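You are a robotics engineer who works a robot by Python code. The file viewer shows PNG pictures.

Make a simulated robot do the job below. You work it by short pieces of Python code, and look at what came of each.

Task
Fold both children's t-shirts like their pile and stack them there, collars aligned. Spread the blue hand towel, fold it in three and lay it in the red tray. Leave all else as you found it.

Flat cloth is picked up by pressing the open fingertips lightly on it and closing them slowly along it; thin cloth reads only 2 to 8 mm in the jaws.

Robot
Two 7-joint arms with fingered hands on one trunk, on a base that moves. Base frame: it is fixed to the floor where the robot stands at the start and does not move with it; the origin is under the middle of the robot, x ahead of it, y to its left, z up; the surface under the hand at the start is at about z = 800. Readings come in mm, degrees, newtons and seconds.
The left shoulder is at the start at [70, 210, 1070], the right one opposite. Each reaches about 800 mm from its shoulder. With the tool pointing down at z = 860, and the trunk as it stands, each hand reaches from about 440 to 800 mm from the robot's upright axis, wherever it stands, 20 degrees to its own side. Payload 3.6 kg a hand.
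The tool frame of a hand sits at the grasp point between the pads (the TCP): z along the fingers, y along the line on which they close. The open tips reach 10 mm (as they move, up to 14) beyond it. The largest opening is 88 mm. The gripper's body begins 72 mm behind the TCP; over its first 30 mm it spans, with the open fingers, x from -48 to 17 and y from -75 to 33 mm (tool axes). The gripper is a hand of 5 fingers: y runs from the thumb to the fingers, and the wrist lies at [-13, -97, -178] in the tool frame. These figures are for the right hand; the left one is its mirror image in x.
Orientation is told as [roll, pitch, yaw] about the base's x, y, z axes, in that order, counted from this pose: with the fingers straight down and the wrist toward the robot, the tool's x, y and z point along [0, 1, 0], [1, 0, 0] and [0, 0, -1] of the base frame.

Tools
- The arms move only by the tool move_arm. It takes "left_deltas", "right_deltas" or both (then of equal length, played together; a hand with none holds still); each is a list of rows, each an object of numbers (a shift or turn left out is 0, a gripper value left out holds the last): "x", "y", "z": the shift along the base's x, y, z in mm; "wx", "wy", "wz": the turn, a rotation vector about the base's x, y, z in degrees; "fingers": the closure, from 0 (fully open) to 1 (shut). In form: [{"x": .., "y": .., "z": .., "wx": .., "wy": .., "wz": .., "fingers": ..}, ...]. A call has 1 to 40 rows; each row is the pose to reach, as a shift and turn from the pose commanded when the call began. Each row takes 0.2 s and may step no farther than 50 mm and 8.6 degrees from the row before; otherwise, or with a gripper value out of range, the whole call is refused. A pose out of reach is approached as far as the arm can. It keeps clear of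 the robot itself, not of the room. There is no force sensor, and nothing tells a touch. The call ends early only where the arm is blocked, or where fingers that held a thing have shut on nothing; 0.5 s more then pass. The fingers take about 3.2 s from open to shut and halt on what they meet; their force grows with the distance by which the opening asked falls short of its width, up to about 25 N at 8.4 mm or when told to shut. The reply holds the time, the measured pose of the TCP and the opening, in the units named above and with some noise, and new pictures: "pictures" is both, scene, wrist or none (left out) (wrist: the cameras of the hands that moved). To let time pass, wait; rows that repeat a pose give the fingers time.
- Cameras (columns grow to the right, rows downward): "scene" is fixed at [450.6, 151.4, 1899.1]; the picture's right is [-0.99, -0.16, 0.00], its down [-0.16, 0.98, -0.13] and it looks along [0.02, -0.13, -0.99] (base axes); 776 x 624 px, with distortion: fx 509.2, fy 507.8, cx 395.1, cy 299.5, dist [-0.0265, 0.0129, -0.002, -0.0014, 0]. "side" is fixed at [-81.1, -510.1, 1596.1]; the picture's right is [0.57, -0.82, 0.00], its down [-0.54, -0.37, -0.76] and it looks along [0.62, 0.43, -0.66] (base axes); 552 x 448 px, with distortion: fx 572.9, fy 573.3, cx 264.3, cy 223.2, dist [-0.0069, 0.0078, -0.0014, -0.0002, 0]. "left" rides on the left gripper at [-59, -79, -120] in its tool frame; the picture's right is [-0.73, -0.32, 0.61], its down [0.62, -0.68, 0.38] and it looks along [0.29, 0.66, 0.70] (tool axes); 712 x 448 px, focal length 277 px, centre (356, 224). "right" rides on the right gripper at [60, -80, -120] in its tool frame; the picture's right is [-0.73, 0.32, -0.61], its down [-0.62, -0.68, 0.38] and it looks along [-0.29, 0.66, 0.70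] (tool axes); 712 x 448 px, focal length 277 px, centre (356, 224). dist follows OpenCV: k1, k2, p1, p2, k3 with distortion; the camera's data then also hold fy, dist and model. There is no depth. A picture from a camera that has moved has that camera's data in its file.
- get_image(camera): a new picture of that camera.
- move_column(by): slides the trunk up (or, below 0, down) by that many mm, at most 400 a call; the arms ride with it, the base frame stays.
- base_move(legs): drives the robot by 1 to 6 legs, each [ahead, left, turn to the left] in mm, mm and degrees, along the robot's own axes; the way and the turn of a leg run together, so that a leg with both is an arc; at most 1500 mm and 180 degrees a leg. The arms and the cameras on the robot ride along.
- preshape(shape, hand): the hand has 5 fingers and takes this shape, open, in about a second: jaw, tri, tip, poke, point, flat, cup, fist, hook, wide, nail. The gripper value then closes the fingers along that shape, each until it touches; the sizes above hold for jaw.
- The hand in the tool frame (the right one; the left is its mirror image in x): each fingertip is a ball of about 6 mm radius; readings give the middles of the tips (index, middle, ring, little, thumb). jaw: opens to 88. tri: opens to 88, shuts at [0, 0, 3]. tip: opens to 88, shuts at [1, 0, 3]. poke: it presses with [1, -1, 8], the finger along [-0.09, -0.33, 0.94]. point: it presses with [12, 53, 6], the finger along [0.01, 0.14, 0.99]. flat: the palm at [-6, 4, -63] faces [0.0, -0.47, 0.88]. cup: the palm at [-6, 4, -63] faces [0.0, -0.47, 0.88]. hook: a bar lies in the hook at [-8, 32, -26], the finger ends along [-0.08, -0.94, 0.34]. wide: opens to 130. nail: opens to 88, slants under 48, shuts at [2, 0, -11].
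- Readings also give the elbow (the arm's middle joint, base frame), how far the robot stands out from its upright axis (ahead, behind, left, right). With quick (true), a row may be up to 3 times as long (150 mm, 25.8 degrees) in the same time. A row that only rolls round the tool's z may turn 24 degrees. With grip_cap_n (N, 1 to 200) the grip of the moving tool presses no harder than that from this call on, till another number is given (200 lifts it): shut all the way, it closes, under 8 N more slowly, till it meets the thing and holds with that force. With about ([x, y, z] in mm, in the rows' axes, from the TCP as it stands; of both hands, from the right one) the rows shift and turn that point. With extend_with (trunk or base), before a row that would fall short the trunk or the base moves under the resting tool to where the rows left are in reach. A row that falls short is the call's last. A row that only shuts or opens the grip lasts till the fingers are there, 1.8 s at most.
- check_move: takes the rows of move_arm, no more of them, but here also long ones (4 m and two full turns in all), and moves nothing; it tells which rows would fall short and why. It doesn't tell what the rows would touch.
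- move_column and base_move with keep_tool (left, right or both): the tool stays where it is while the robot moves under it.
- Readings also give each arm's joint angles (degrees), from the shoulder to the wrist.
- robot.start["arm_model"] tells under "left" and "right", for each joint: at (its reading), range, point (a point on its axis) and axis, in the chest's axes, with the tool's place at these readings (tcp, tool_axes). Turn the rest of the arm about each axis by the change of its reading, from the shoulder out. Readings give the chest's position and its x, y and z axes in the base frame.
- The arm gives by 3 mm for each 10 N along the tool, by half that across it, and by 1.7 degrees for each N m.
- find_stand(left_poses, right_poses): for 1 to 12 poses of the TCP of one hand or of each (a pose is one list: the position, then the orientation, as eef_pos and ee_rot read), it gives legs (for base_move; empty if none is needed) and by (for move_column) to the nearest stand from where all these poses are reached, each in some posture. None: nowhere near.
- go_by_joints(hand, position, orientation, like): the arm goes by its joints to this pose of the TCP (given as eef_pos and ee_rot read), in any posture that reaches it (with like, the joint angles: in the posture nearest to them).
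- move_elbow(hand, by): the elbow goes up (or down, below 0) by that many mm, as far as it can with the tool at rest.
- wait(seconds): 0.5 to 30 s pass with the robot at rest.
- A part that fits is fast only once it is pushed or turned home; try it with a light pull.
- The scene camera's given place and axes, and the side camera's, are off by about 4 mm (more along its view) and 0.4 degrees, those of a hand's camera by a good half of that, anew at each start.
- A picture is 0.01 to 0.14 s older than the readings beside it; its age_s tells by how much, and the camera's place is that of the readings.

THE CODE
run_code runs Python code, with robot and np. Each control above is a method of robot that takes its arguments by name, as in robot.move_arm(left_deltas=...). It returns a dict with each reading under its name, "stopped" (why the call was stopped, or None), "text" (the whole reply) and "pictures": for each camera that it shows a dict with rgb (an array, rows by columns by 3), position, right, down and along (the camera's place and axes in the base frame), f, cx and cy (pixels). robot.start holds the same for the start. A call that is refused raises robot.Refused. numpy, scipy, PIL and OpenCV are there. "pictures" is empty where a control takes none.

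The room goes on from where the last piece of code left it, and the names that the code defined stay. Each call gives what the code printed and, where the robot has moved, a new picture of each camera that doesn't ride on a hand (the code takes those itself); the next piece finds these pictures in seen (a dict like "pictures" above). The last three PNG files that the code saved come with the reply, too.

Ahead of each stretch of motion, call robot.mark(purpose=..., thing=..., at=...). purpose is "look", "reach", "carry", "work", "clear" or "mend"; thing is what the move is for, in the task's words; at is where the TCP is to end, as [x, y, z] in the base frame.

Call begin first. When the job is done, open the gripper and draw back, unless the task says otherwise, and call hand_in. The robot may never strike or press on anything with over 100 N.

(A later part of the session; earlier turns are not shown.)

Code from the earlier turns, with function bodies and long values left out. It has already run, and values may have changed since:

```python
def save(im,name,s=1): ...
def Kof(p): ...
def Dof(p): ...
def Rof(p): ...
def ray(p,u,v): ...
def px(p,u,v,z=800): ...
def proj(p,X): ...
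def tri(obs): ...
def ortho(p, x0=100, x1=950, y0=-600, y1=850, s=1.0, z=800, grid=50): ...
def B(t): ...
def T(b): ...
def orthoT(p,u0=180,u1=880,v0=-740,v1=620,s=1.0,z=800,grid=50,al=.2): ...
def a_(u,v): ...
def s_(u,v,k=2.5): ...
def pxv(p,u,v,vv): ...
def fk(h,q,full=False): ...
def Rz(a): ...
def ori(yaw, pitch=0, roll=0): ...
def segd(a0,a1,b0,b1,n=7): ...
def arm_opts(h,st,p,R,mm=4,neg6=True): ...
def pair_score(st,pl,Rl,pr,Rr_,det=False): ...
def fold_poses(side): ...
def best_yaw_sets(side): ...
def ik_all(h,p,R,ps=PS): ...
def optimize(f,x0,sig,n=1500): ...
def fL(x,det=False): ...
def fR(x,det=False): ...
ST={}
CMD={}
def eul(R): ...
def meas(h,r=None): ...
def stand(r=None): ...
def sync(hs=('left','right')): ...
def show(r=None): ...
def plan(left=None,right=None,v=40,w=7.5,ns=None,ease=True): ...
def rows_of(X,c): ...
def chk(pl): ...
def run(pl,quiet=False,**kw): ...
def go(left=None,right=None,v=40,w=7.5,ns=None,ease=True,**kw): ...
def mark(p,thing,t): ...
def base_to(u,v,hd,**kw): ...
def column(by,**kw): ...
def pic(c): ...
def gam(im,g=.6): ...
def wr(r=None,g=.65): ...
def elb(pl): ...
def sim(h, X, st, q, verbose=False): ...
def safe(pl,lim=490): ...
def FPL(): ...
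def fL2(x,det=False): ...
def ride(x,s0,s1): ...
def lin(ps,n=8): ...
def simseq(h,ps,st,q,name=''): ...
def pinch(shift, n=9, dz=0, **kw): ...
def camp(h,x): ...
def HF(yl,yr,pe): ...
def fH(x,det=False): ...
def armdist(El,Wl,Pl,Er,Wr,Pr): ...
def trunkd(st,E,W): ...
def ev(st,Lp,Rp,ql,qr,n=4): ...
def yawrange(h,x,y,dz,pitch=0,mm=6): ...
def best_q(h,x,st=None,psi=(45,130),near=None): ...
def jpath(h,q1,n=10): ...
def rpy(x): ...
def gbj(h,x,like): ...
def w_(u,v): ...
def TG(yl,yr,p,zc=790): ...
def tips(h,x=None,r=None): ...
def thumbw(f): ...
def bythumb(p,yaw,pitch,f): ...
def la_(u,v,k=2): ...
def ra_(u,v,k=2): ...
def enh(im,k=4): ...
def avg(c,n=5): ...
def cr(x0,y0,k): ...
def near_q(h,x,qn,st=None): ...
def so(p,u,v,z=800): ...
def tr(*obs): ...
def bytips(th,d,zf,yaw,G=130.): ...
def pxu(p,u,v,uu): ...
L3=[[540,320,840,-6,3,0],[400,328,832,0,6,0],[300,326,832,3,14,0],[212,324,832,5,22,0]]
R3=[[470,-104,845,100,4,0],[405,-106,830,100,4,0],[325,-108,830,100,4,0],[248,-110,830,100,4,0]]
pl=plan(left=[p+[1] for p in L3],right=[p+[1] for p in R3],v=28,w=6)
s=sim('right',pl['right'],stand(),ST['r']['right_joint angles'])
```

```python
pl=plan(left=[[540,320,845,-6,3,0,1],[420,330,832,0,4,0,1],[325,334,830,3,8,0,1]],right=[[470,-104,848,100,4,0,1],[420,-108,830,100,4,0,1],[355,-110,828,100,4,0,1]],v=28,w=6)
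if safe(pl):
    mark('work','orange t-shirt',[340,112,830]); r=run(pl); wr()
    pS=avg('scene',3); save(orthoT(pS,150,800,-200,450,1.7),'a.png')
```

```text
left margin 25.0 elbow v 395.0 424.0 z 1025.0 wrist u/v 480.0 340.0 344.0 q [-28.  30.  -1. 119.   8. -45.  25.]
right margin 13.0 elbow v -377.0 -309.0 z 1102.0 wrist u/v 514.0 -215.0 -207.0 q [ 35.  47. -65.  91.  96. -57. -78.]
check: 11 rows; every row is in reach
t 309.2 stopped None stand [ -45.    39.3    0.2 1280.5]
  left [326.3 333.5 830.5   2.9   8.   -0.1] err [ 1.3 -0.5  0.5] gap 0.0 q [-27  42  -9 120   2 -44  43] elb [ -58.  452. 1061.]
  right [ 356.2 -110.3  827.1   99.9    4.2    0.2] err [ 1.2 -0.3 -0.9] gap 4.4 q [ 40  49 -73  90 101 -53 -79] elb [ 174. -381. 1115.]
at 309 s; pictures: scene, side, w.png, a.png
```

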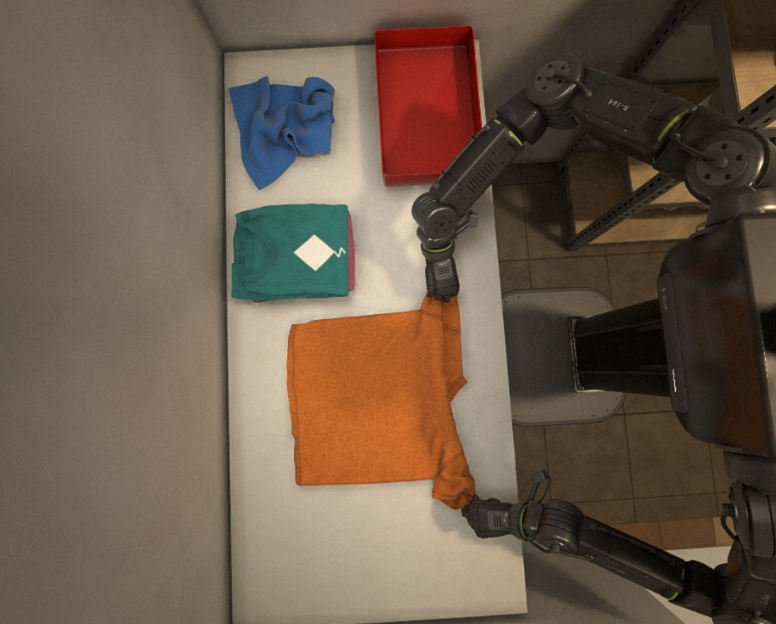

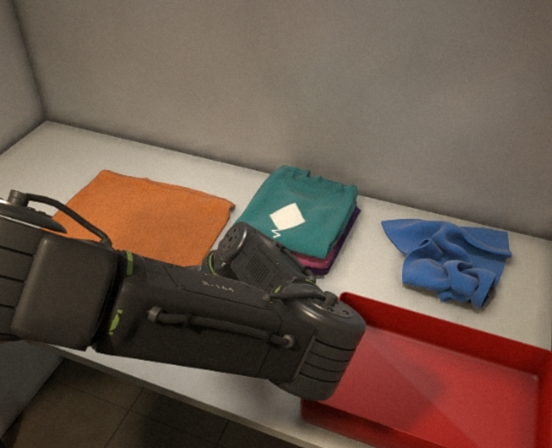

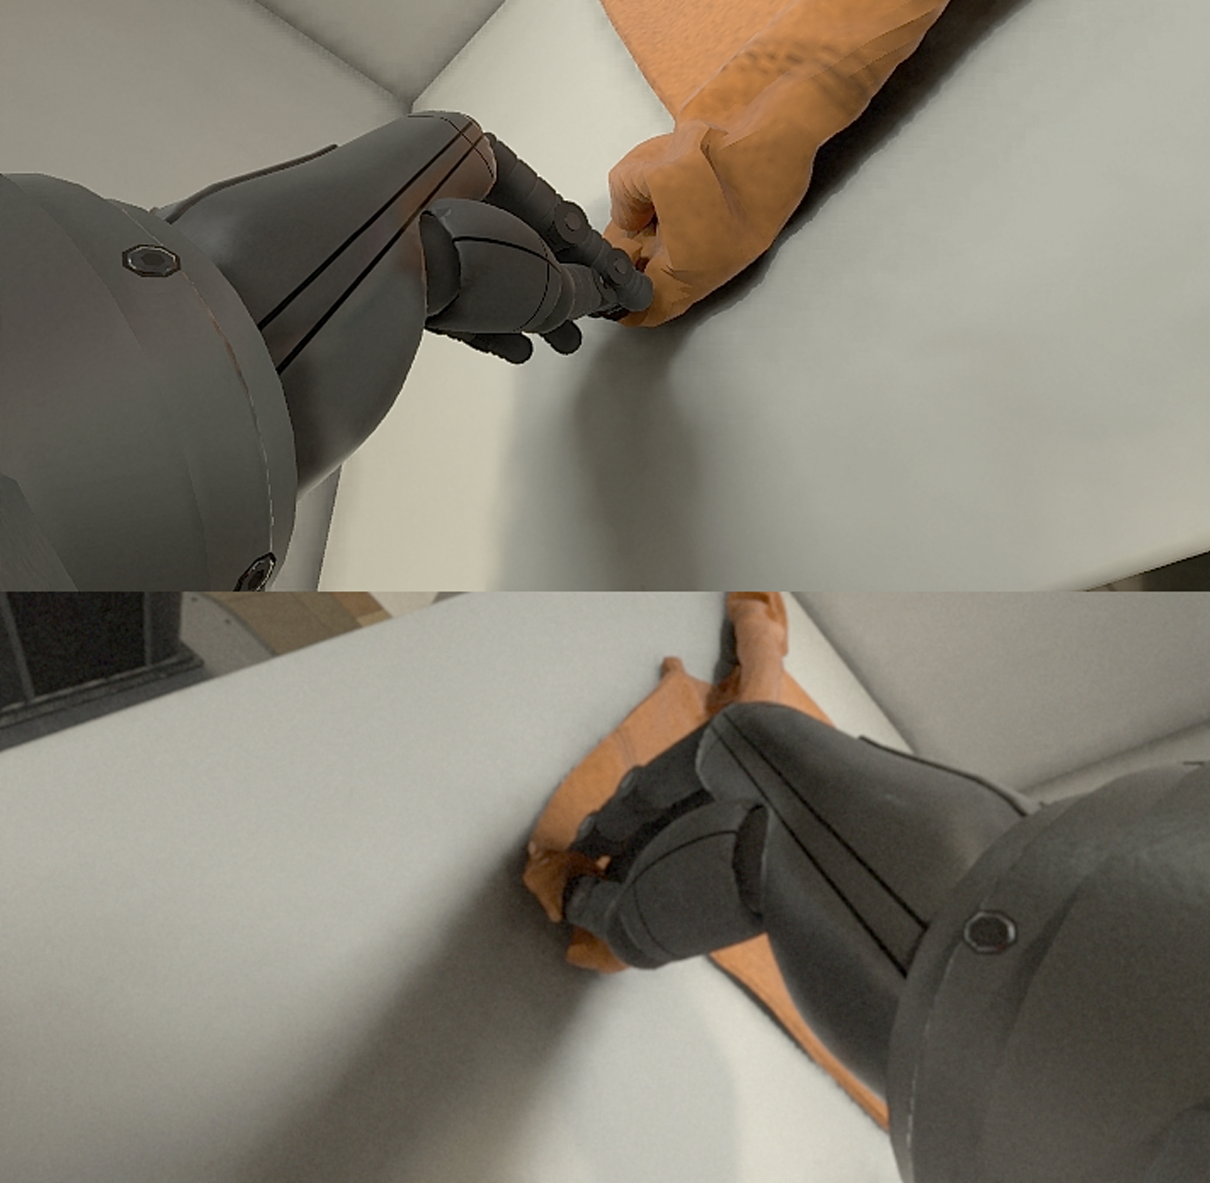

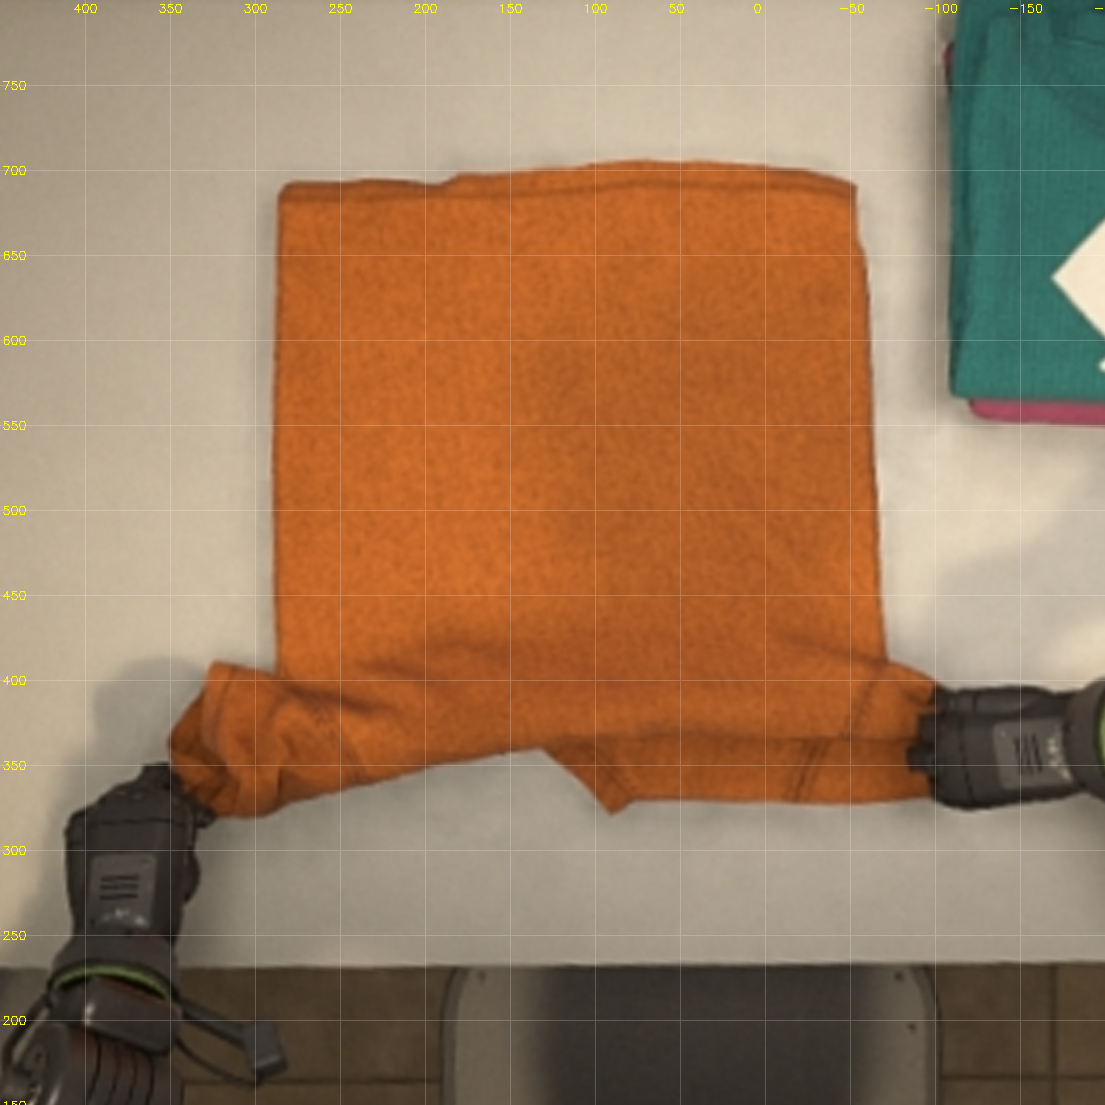

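```python
pl=plan(left=[[345,332,880,3,8,0,1],[345,330,940,3,8,0,1]],right=[[375,-108,878,100,4,0,1],[373,-106,938,98,4,0,1]],v=28,w=6)
if safe(pl):
    mark('mend','orange t-shirt',[190,112,835]); r=run(pl)
    base_to(-145,39,0)
    pl=plan(left=[[200,332,900,3,12,0,1],[172,334,838,3,16,0,1]],right=[[228,-108,898,100,4,0,1],[200,-110,835,100,4,0,1]],v=24,w=6)
    if safe(pl):
        r=run(pl); wr()
        pS=avg('scene',3); save(orthoT(pS,50,700,-200,450,1.7),'a.png')
```

```text
left margin 9.0 elbow v 449.0 477.0 z 1058.0 wrist u/v 224.0 336.0 340.0 q [-23.  48.  -1. 135.  15. -63.  40.]
right margin 24.0 elbow v -405.0 -382.0 z 1123.0 wrist u/v 406.0 -215.0 -212.0 q [ 54.  55. -75. 103. 104. -57. -65.]
check: 6 rows; every row is in reach
t 310.9 stopped None stand [ -45.    39.3    0.2 1279.2]
  left [345.8 329.6 939.7   2.9   8.   -0.1] err [ 0.8 -0.4 -0.3] gap 0.0 q [-23  51  -3 136  15 -62  45] elb [ -26.  490. 1090.]
  right [ 374.4 -105.8  937.3   98.2    4.     0.1] err [ 1.4  0.2 -0.7] gap 4.4 q [ 50  54 -70 103 102 -60 -64] elb [ 185. -403. 1159.]
t 313.1 stopped None stand [-148.    45.    -0.4 1279.2]
  left [245.9 328.1 939.4   2.7   7.9  -0.1] err [0. 0. 0.] gap 0.0 q [-23  51  -3 136  15 -62  45] elb [-126.  490. 1090.]
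  right [ 273.1 -107.2  936.6   98.     4.1    0.3] err [0. 0. 0.] gap 4.4 q [ 50  54 -70 103 102 -60 -64] elb [  81. -403. 1159.]
left margin 8.0 elbow v 427.0 497.0 z 1075.0 wrist u/v 113.0 336.0 339.0 q [-44.  34.  -1. 125. -14. -32.  48.]
right margin 23.0 elbow v -407.0 -400.0 z 1118.0 wrist u/v 293.0 -215.0 -213.0 q [ 33.  55. -69. 103.  95. -51. -73.]
check: 7 rows; every row is in reach
t 315.6 stopped None stand [-148.    45.    -0.4 1279.2]
  left [170.9 334.2 838.1   2.8  15.9   0.2] err [-1.1  0.2  0.1] gap 0.0 q [-45  33   0 125 -13 -31  46] elb [-238.  419. 1076.]
  right [ 199.  -110.4  835.5  100.1    4.1   -0.2] err [-1.  -0.4  0.5] gap 4.4 q [ 36  56 -74 104  96 -48 -72] elb [  43. -407. 1126.]
at 318 s; pictures: scene, side, w.png, a.png
```

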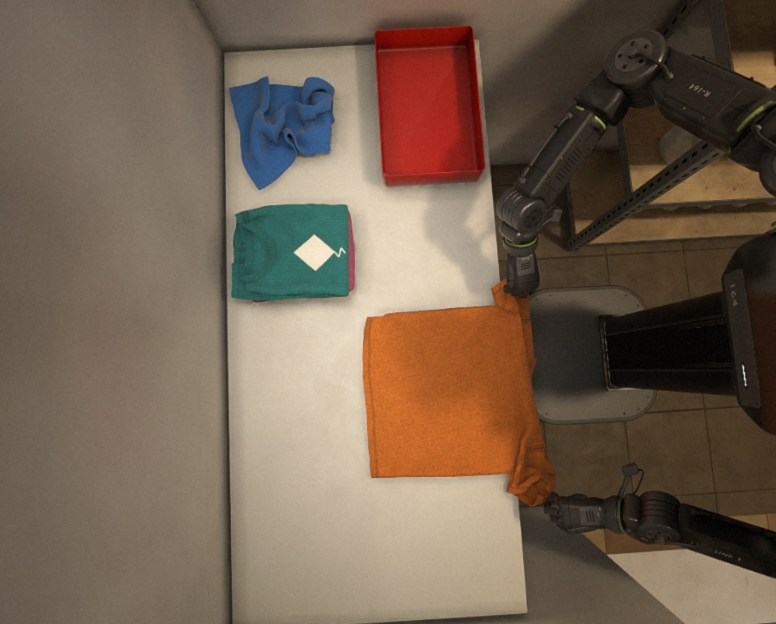

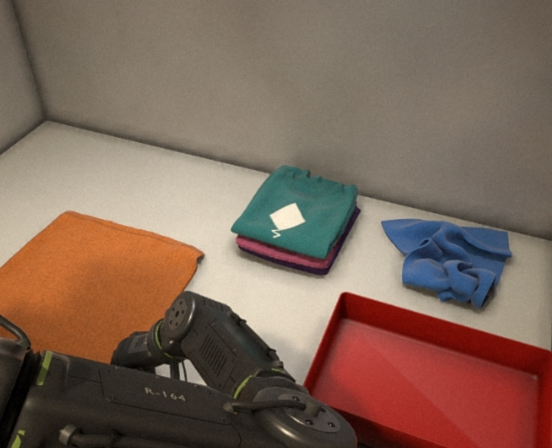

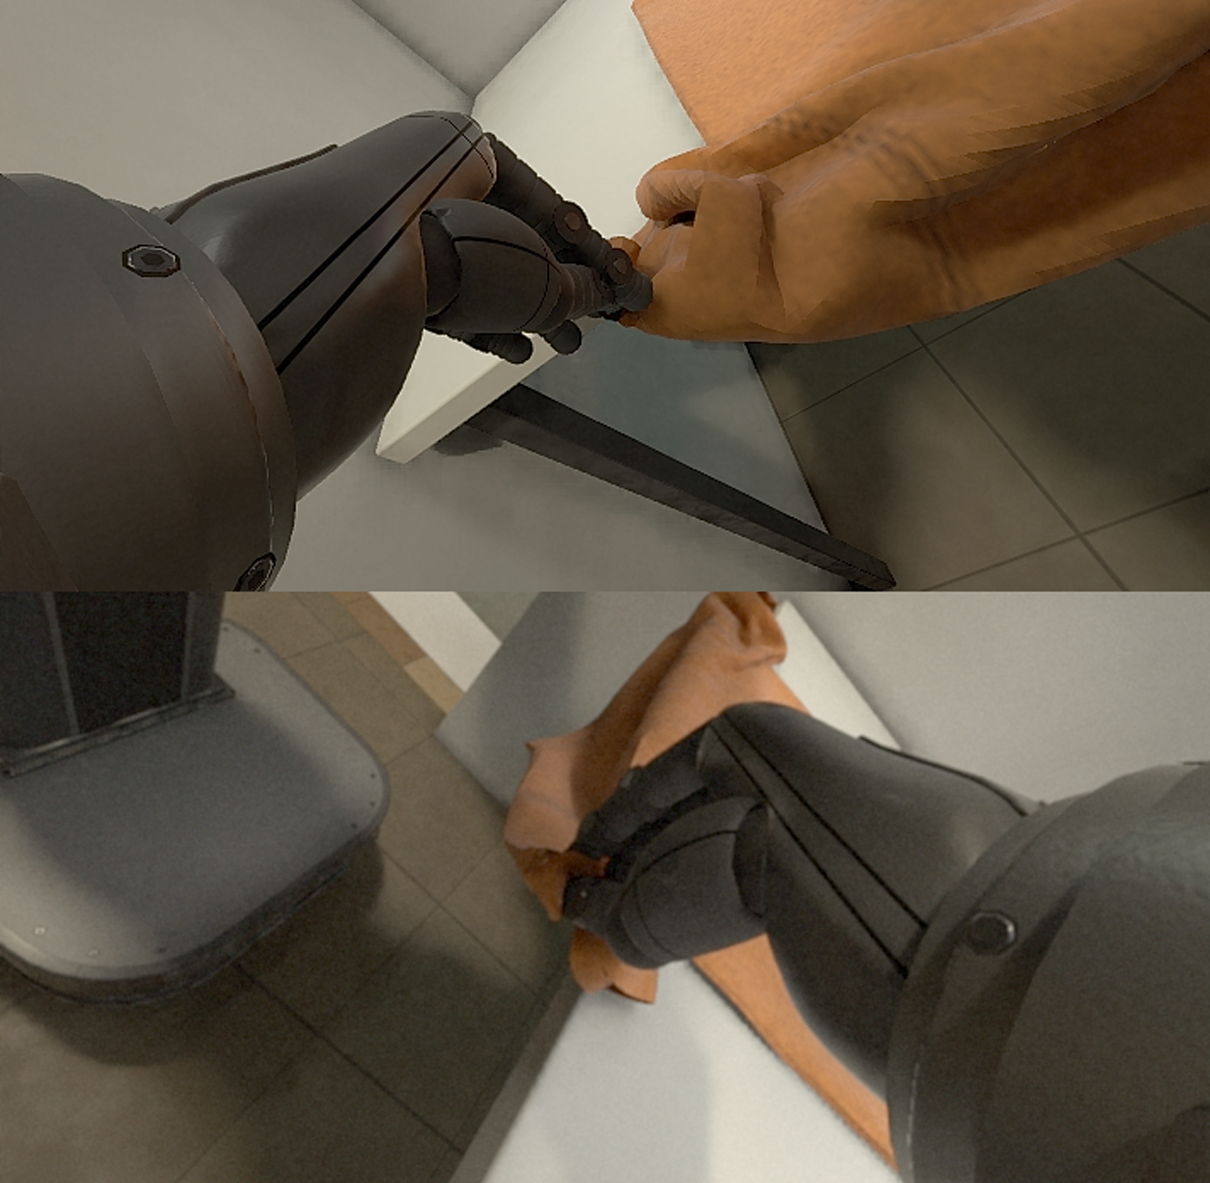

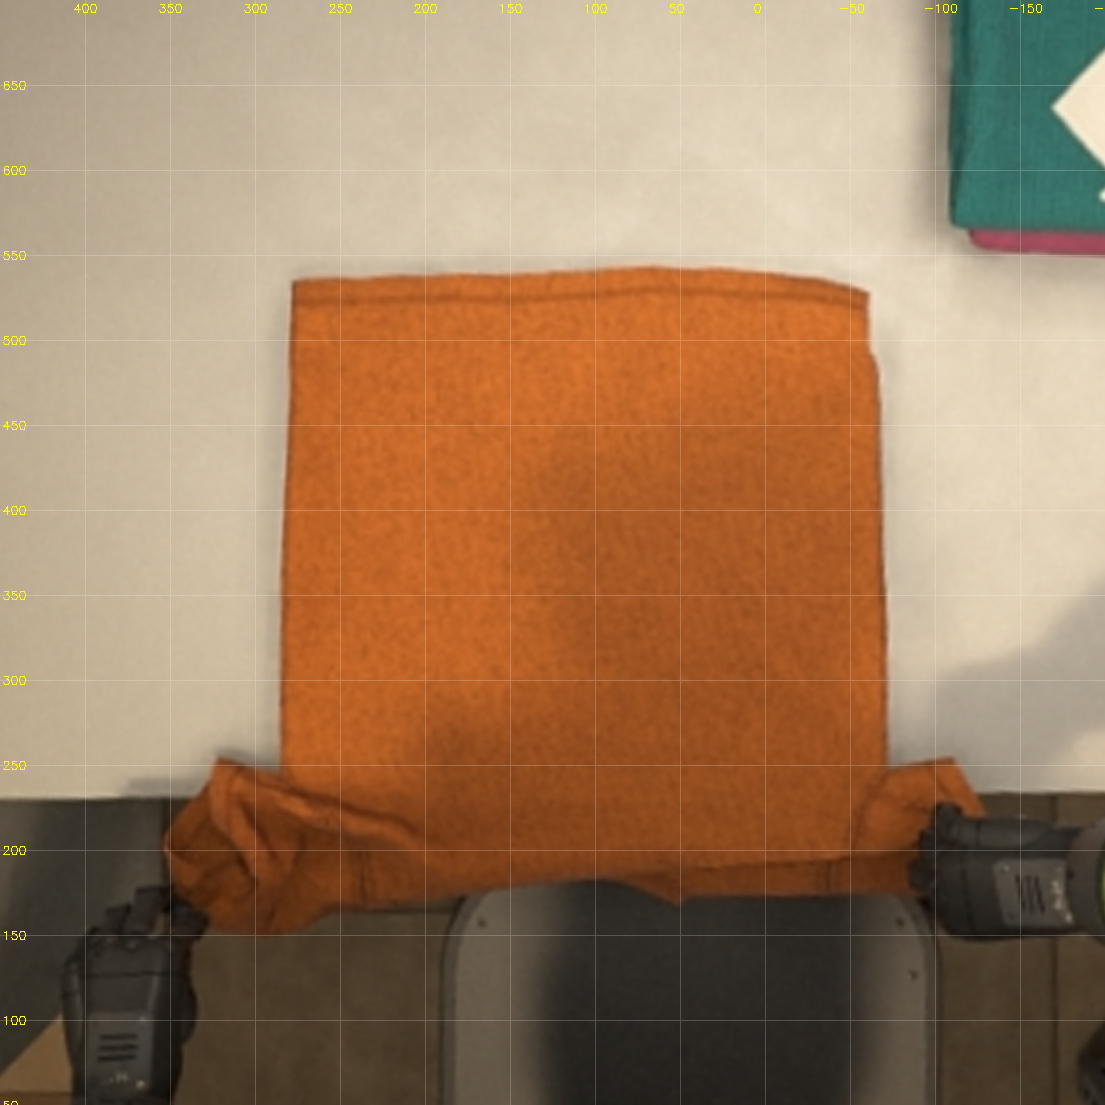

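```python
pR=avg('right',5); pL=avg('left',5)
print('neck',tr((pR,528/1.7,100+(742-592)/1.7),so(pS,169,52)))
for P_ in ([185,150,730],[200,150,760],[190,240,770]): print(P_,proj(pR,B(P_)).round(),proj(pL,B(P_)).round())
save(enh(pR['rgb'][40:300,270:500],4),'a.png'); save(enh(pL['rgb'][60:330,340:712],3),'b.png')
```

```text
neck (array([142.5,  52.1, 708. ]), [1.1, 1.1])
[185, 150, 730] [[373. 174.]] [[727. 171.]]
[200, 150, 760] [[394. 171.]] [[694. 124.]]
[190, 240, 770] [[411. 141.]] [[545. 222.]]
at 318 s; pictures: a.png, b.png
```

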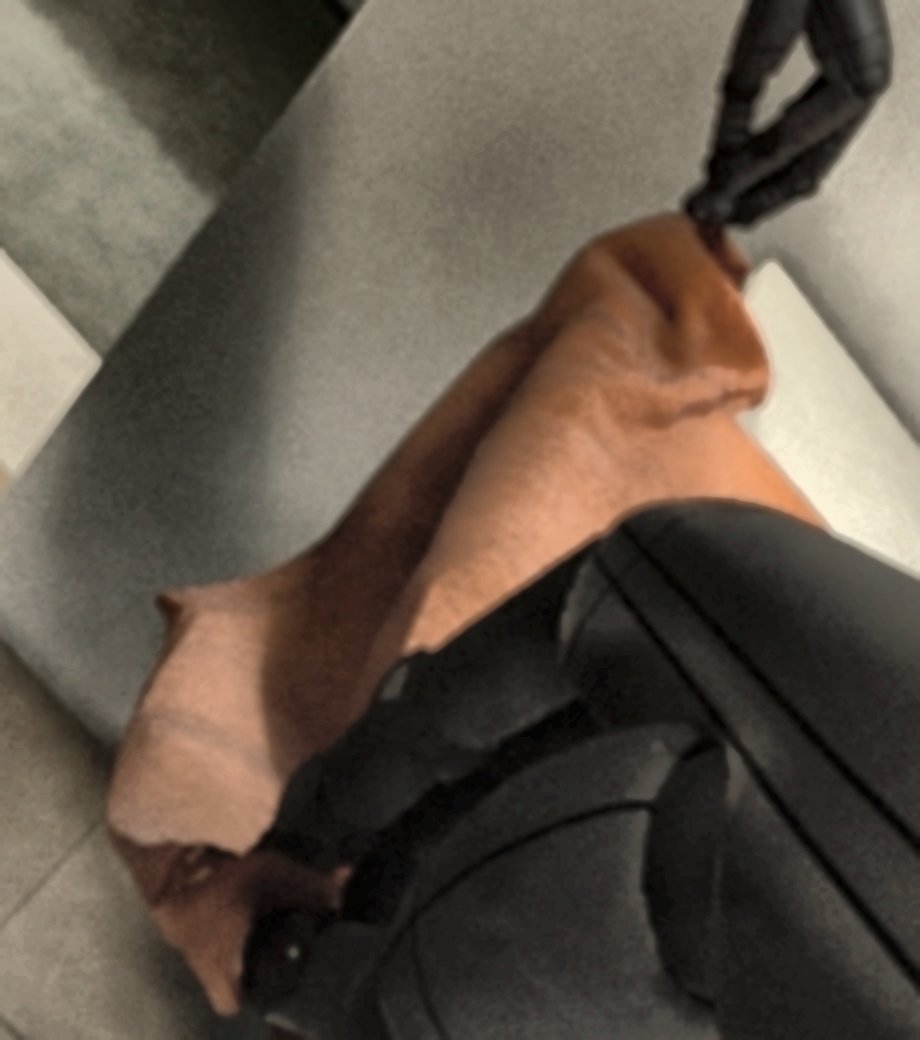

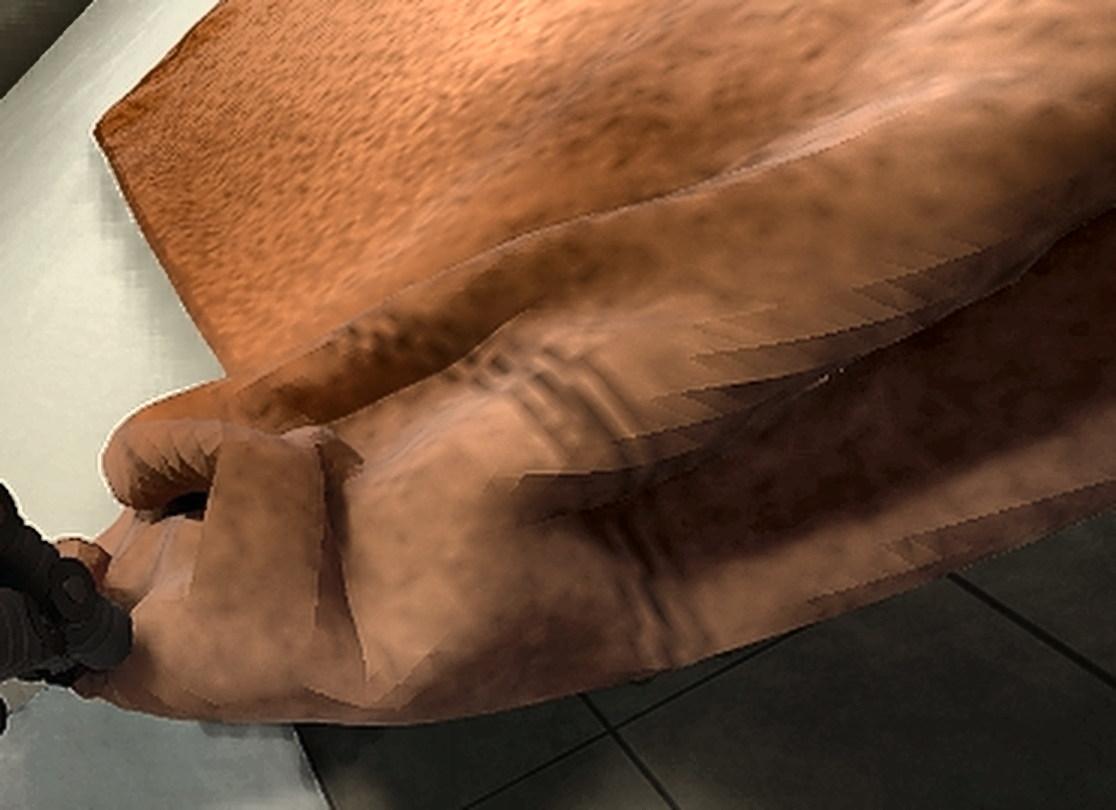

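```python
pl=plan(left=[[170,338,838,3,16,0,.78],[172,356,852,3,15,0,.72],[250,345,905,5,10,0,.7],[430,265,890,8,5,0,.66],[500,232,840,10,3,0,.66],[500,232,810,10,2,0,.66]],v=[30,25,40,45,35,12])
if safe(pl):
    mark('work','orange t-shirt',[500,232,810]); r=run(pl)
    pR=avg('right',4); save(enh(pR['rgb'][40:300,270:500],4),'b.png')
    pS=avg('scene',3); save(orthoT(pS,50,700,-200,450,1.5),'a.png')
```

```text
left margin 13.0 elbow v 307.0 479.0 z 1023.0 wrist u/v 396.0 226.0 360.0 q [ 37.  13. -36.  53.   6. -49.  40.]
check: 18 rows; every row is in reach
t 322.5 stopped None stand [-148.    45.    -0.4 1278.9]
  left [499.3 230.9 812.1  10.1   1.9  -0.1] err [-0.7 -1.1  2.1] gap 43.3 q [ 35  12 -30  56   4 -50  36] elb [ 116.  299. 1045.]
  right [ 198.6 -110.9  835.7  100.1    4.1   -0.2] err [-1.4 -0.9  0.7] gap 4.4 q [ 36  56 -74 104  95 -48 -72] elb [  42. -408. 1127.]
at 323 s; pictures: scene, side, b.png, a.png
```

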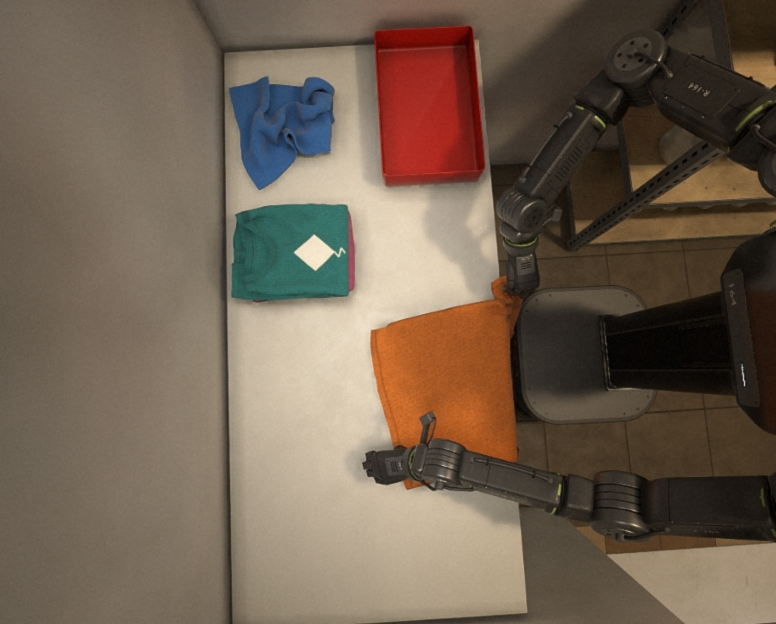

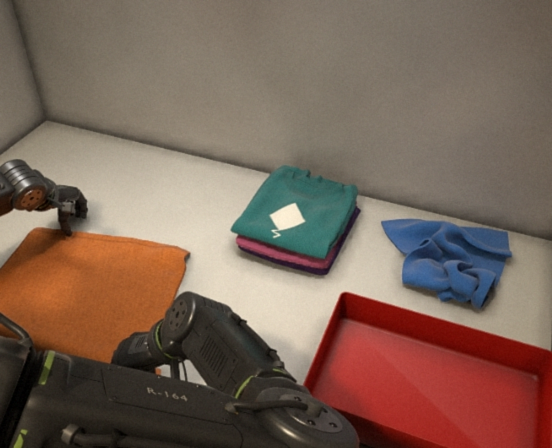

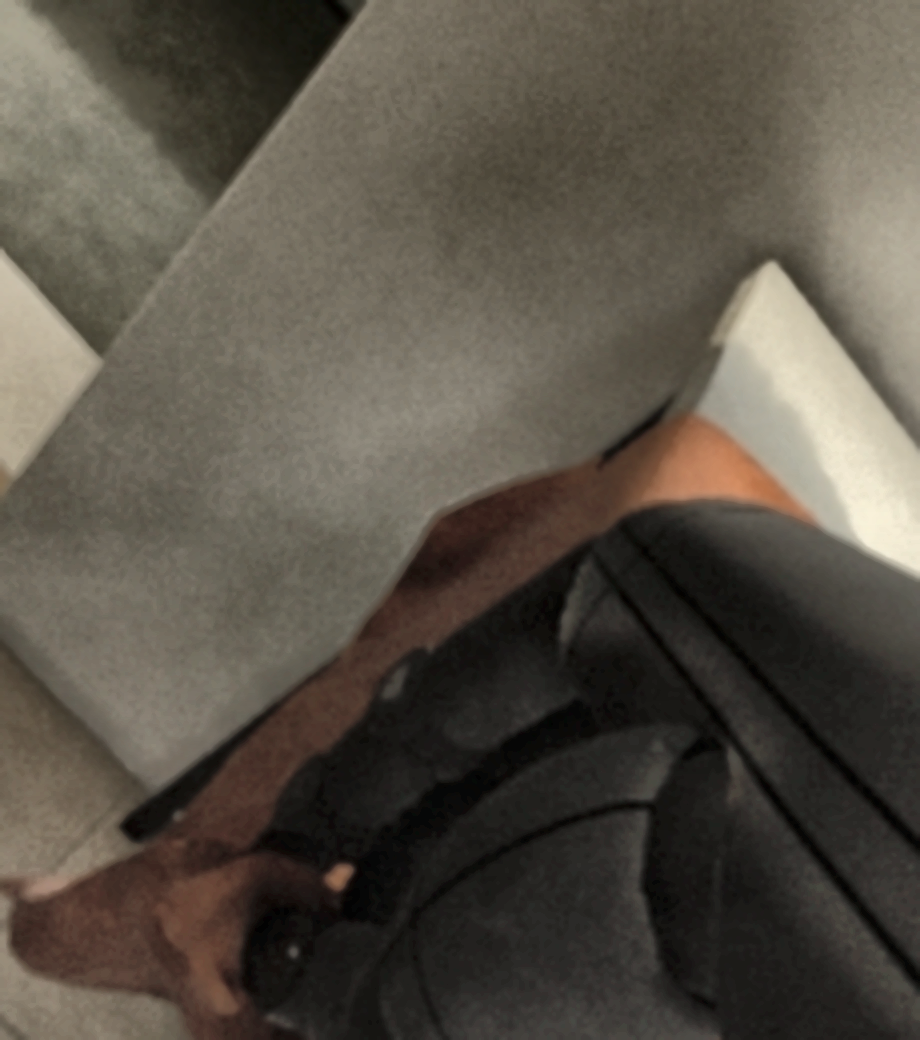

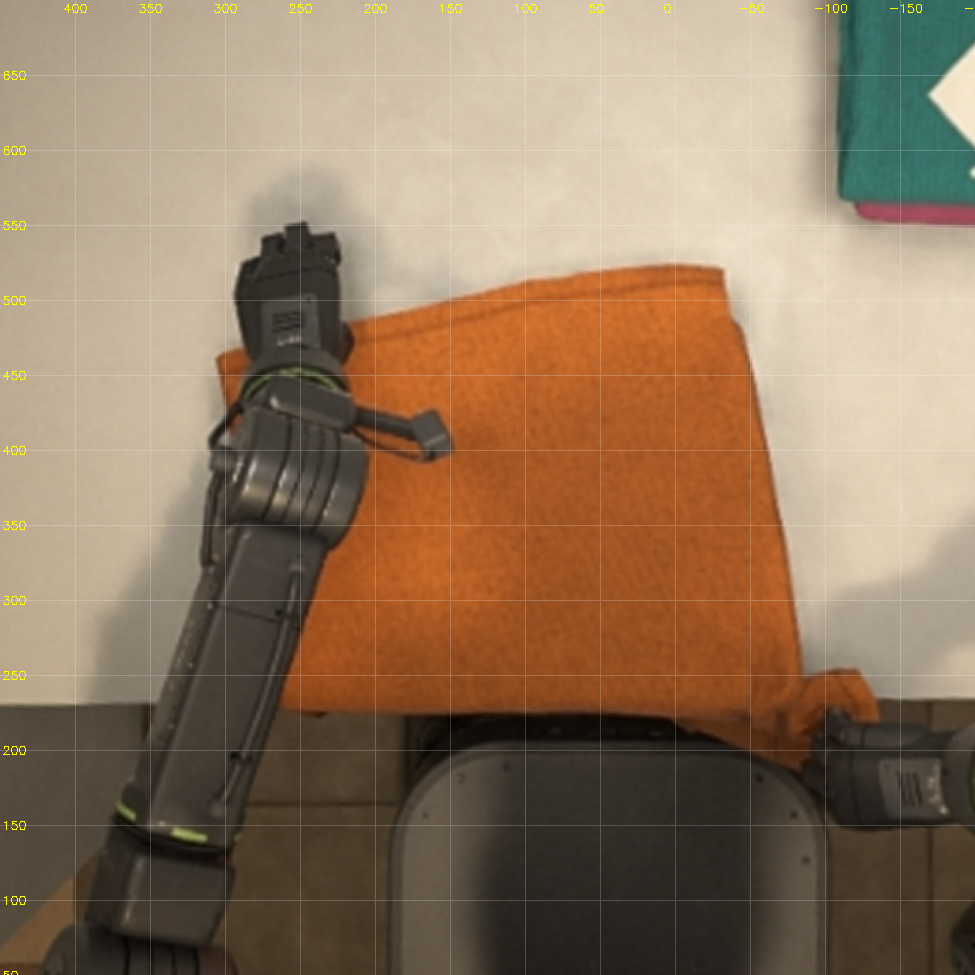

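```python
pL=avg('left',4); save(enh(pL['rgb'][130:448,260:620],3),'b.png'); print(tips('left'))
pS2=avg('scene',3); save(orthoT(pS2,200,600,-100,400,2),'a.png')
```

```text
[[527.5 230.6 810.6]
 [525.6 245.4 808.9]
 [522.9 258.  813.3]
 [523.3 272.  823.3]
 [471.7 227.3 808.3]]
at 323 s; pictures: b.png, a.png
```

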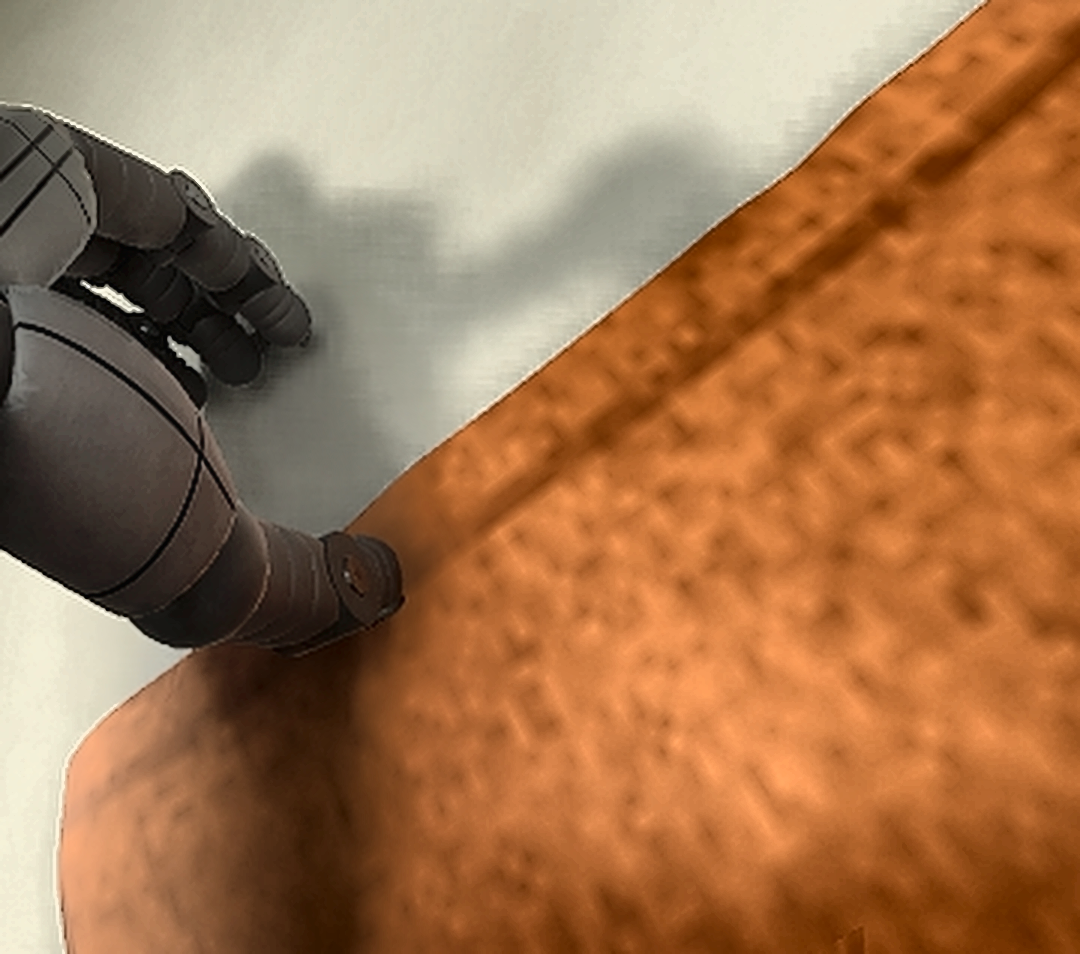

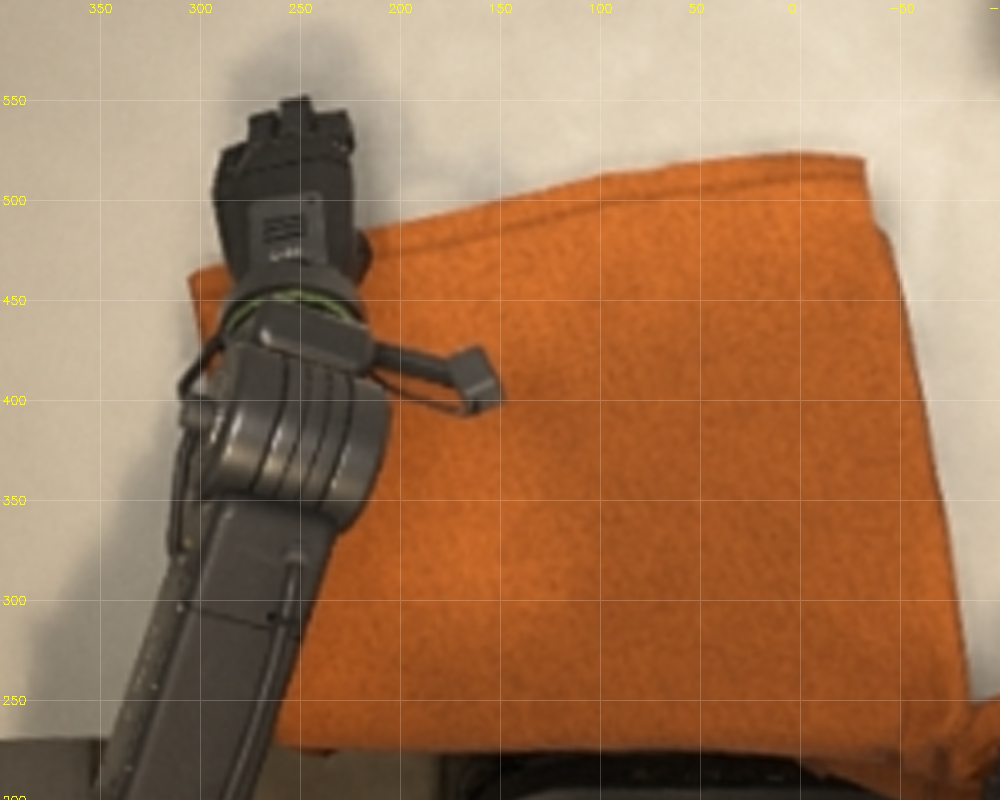

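```python
pl=plan(left=[[503,232,810.5,10,6,0,.66],[535,226,811,10,8,0,.66],[566,219,811.5,10,10,0,.66]],v=[6,14,16],w=4)
if safe(pl):
    mark('work','orange t-shirt',[566,219,811]); r=run(pl); print(tips('left'))
    pS=avg('scene',3); save(orthoT(pS,150,700,-200,450,1.5),'a.png')
```

```text
left model: out of reach
check: 7 rows; every row is in reach
at 323 s; pictures: scene, side
```

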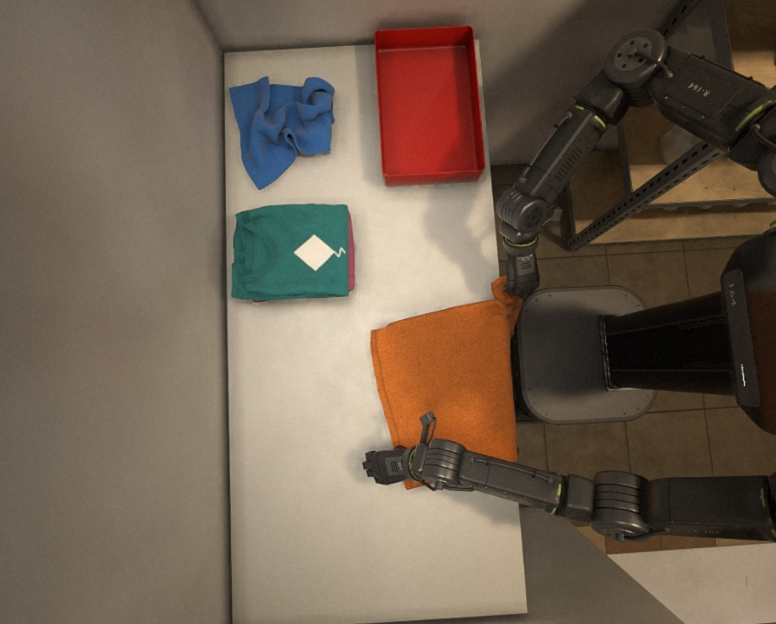

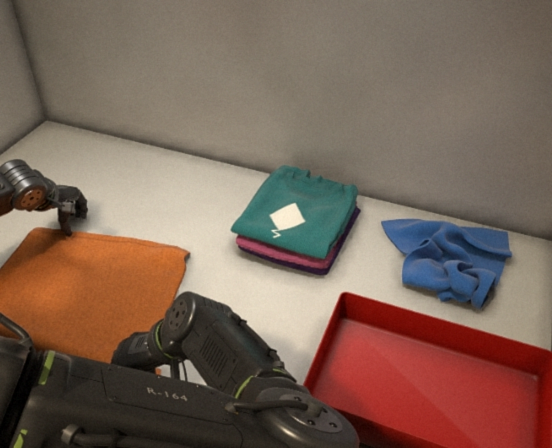

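```python
pl=plan(left=[[503,232,810.5,10,6,0,.66],[525,228,811,10,8,0,.66],[545,224,811.5,10,10,0,.66]],v=[6,12,14],w=4)
if safe(pl):
    mark('work','orange t-shirt',[545,224,811]); r=run(pl,pictures='wrist'); print(tips('left'))
    pS=avg('scene',3); save(orthoT(pS,150,700,-200,450,1.5),'a.png'); save(enh(r['pictures']['left']['rgb'][130:448,260:620],2),'b.png')
```

```text
left margin 15.0 elbow v 268.0 299.0 z 1042.0 wrist u/v 418.0 215.0 225.0 q [ 43.   6. -32.  35.  -6. -34.  44.]
check: 6 rows; every row is in reach
t 324.2 stopped None stand [-148.    45.    -0.4 1278.9]
  left [543.6 222.5 815.1   9.9   9.5   0.1] err [-1.4 -1.5  3.6] gap 43.6 q [ 42   6 -30  40  -5 -36  42] elb [ 145.  270. 1068.]
  right [ 198.4 -111.1  835.7  100.1    4.1   -0.2] err [-1.6 -1.1  0.7] gap 4.4 q [ 36  56 -74 104  95 -48 -72] elb [  42. -408. 1127.]
[[571.8 222.1 817.3]
 [570.1 237.  815.7]
 [566.9 249.5 820.1]
 [566.  263.2 830.4]
 [516.7 215.9 808.4]]
at 325 s; pictures: scene, side, a.png, b.png
```

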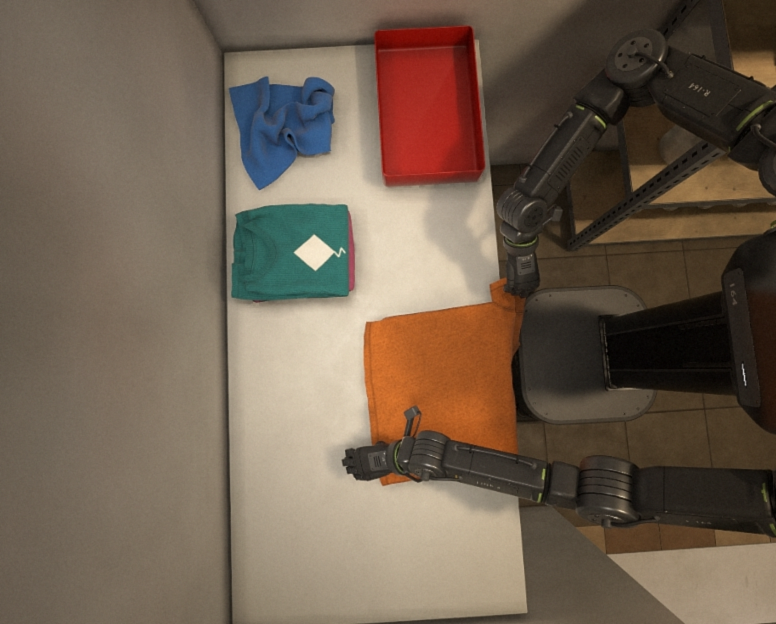

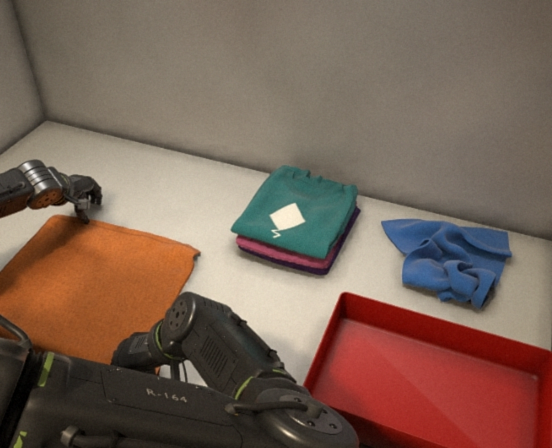

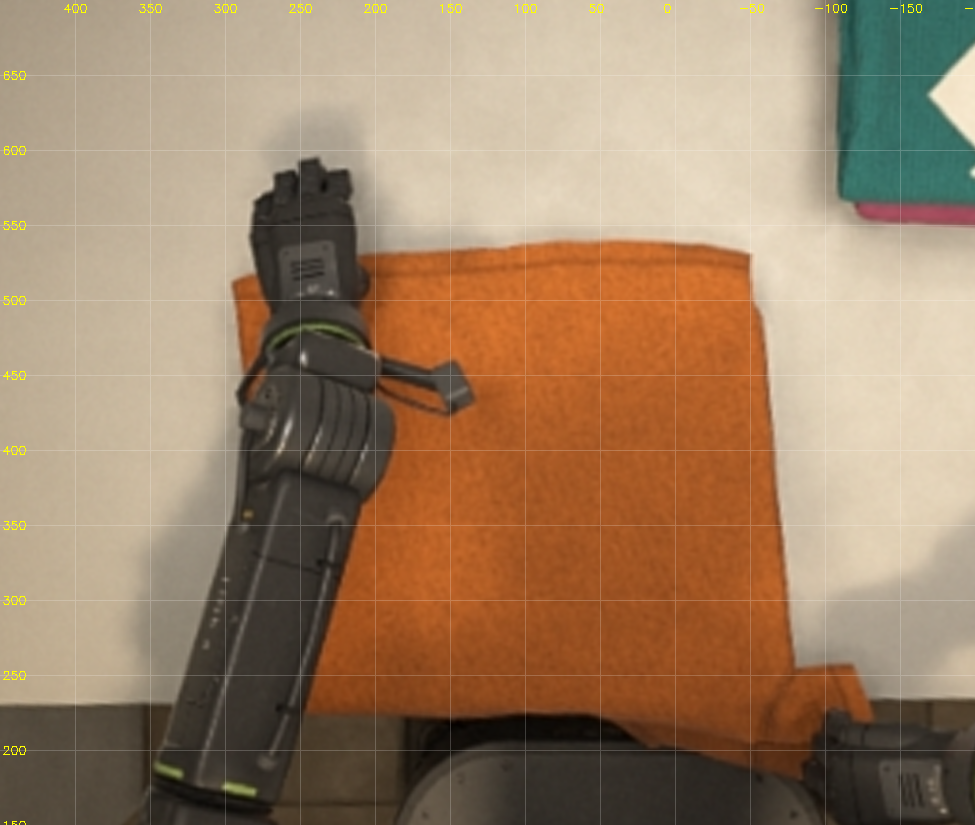

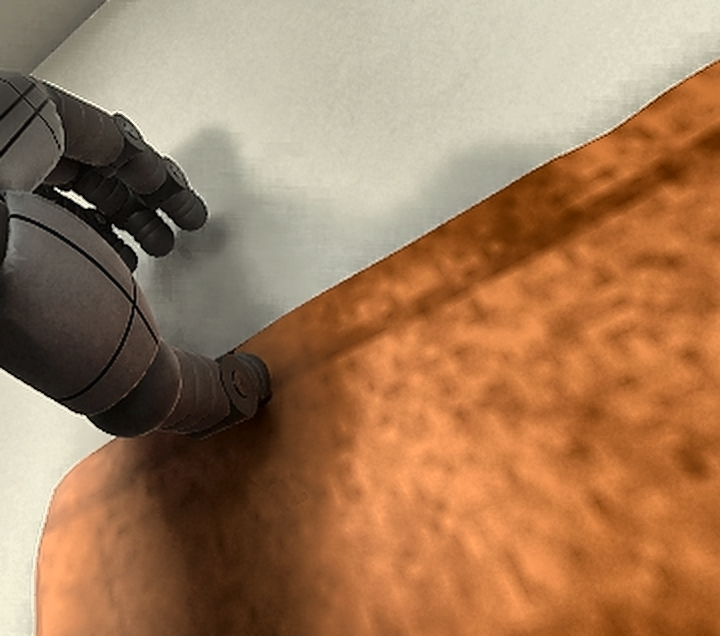

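```python
mark('work','orange t-shirt',[604,222,812])
zl=CMD['left'][2]; base_to(-88,45,-0.4); CMD['left'][2]=zl
c=CMD['right'].copy()
pl=plan(right=[[c[0]+8,c[1]-4,822,100,4,0,1],[c[0]+10,c[1]-12,820,100,4,0,.74],[c[0]+16,c[1]-28,850,97,4,0,.7],[400,-60,900,65,5,0,.7],[505,5,865,35,4,0,.7]],v=[12,20,25,42,38],w=8)
if safe(pl):
    mark('reach','orange t-shirt',[505,5,865]); r=run(pl); print(tips('left'))
    pS=avg('scene',3); save(orthoT(pS,150,700,-200,450,1.5),'a.png')
```

```text
t 326.5 stopped None stand [ -93.    41.7   -0.2 1278.8]
  left [604.6 220.9 815.5   9.7   9.9   0. ] err [0. 0. 0.] gap 43.3 q [ 42   6 -30  39  -5 -36  42] elb [ 205.  269. 1068.]
  right [ 257.7 -111.7  835.8  100.     4.1   -0.2] err [0. 0. 0.] gap 4.4 q [ 36  56 -74 104  95 -48 -72] elb [ 101. -408. 1127.]
right margin 27.0 elbow v -413.0 -225.0 z 1052.0 wrist u/v 423.0 -246.0 -68.0 q [ 38.  15. -47.  71.  36. -50.   1.]
check: 18 rows; every row is in reach
t 331.3 stopped None stand [ -92.9   41.7   -0.2 1279.6]
  left [605.2 220.5 816.3   9.7   9.7  -0. ] err [ 0.5 -0.3  4.8] gap 44.2 q [ 42   6 -30  40  -5 -37  42] elb [ 204.  269. 1068.]
  right [505.8   5.7 865.   35.1   4.1   0. ] err [0.8 0.7 0. ] gap 38.3 q [ 48  22 -67  74  41 -43  16] elb [ 205. -258. 1089.]
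[[633.4 220.1 818.6]
 [631.7 234.9 817. ]
 [628.5 247.5 821.3]
 [627.7 261.2 831.6]
 [577.3 216.2 808.3]]
at 331 s; pictures: scene, side, a.png
```

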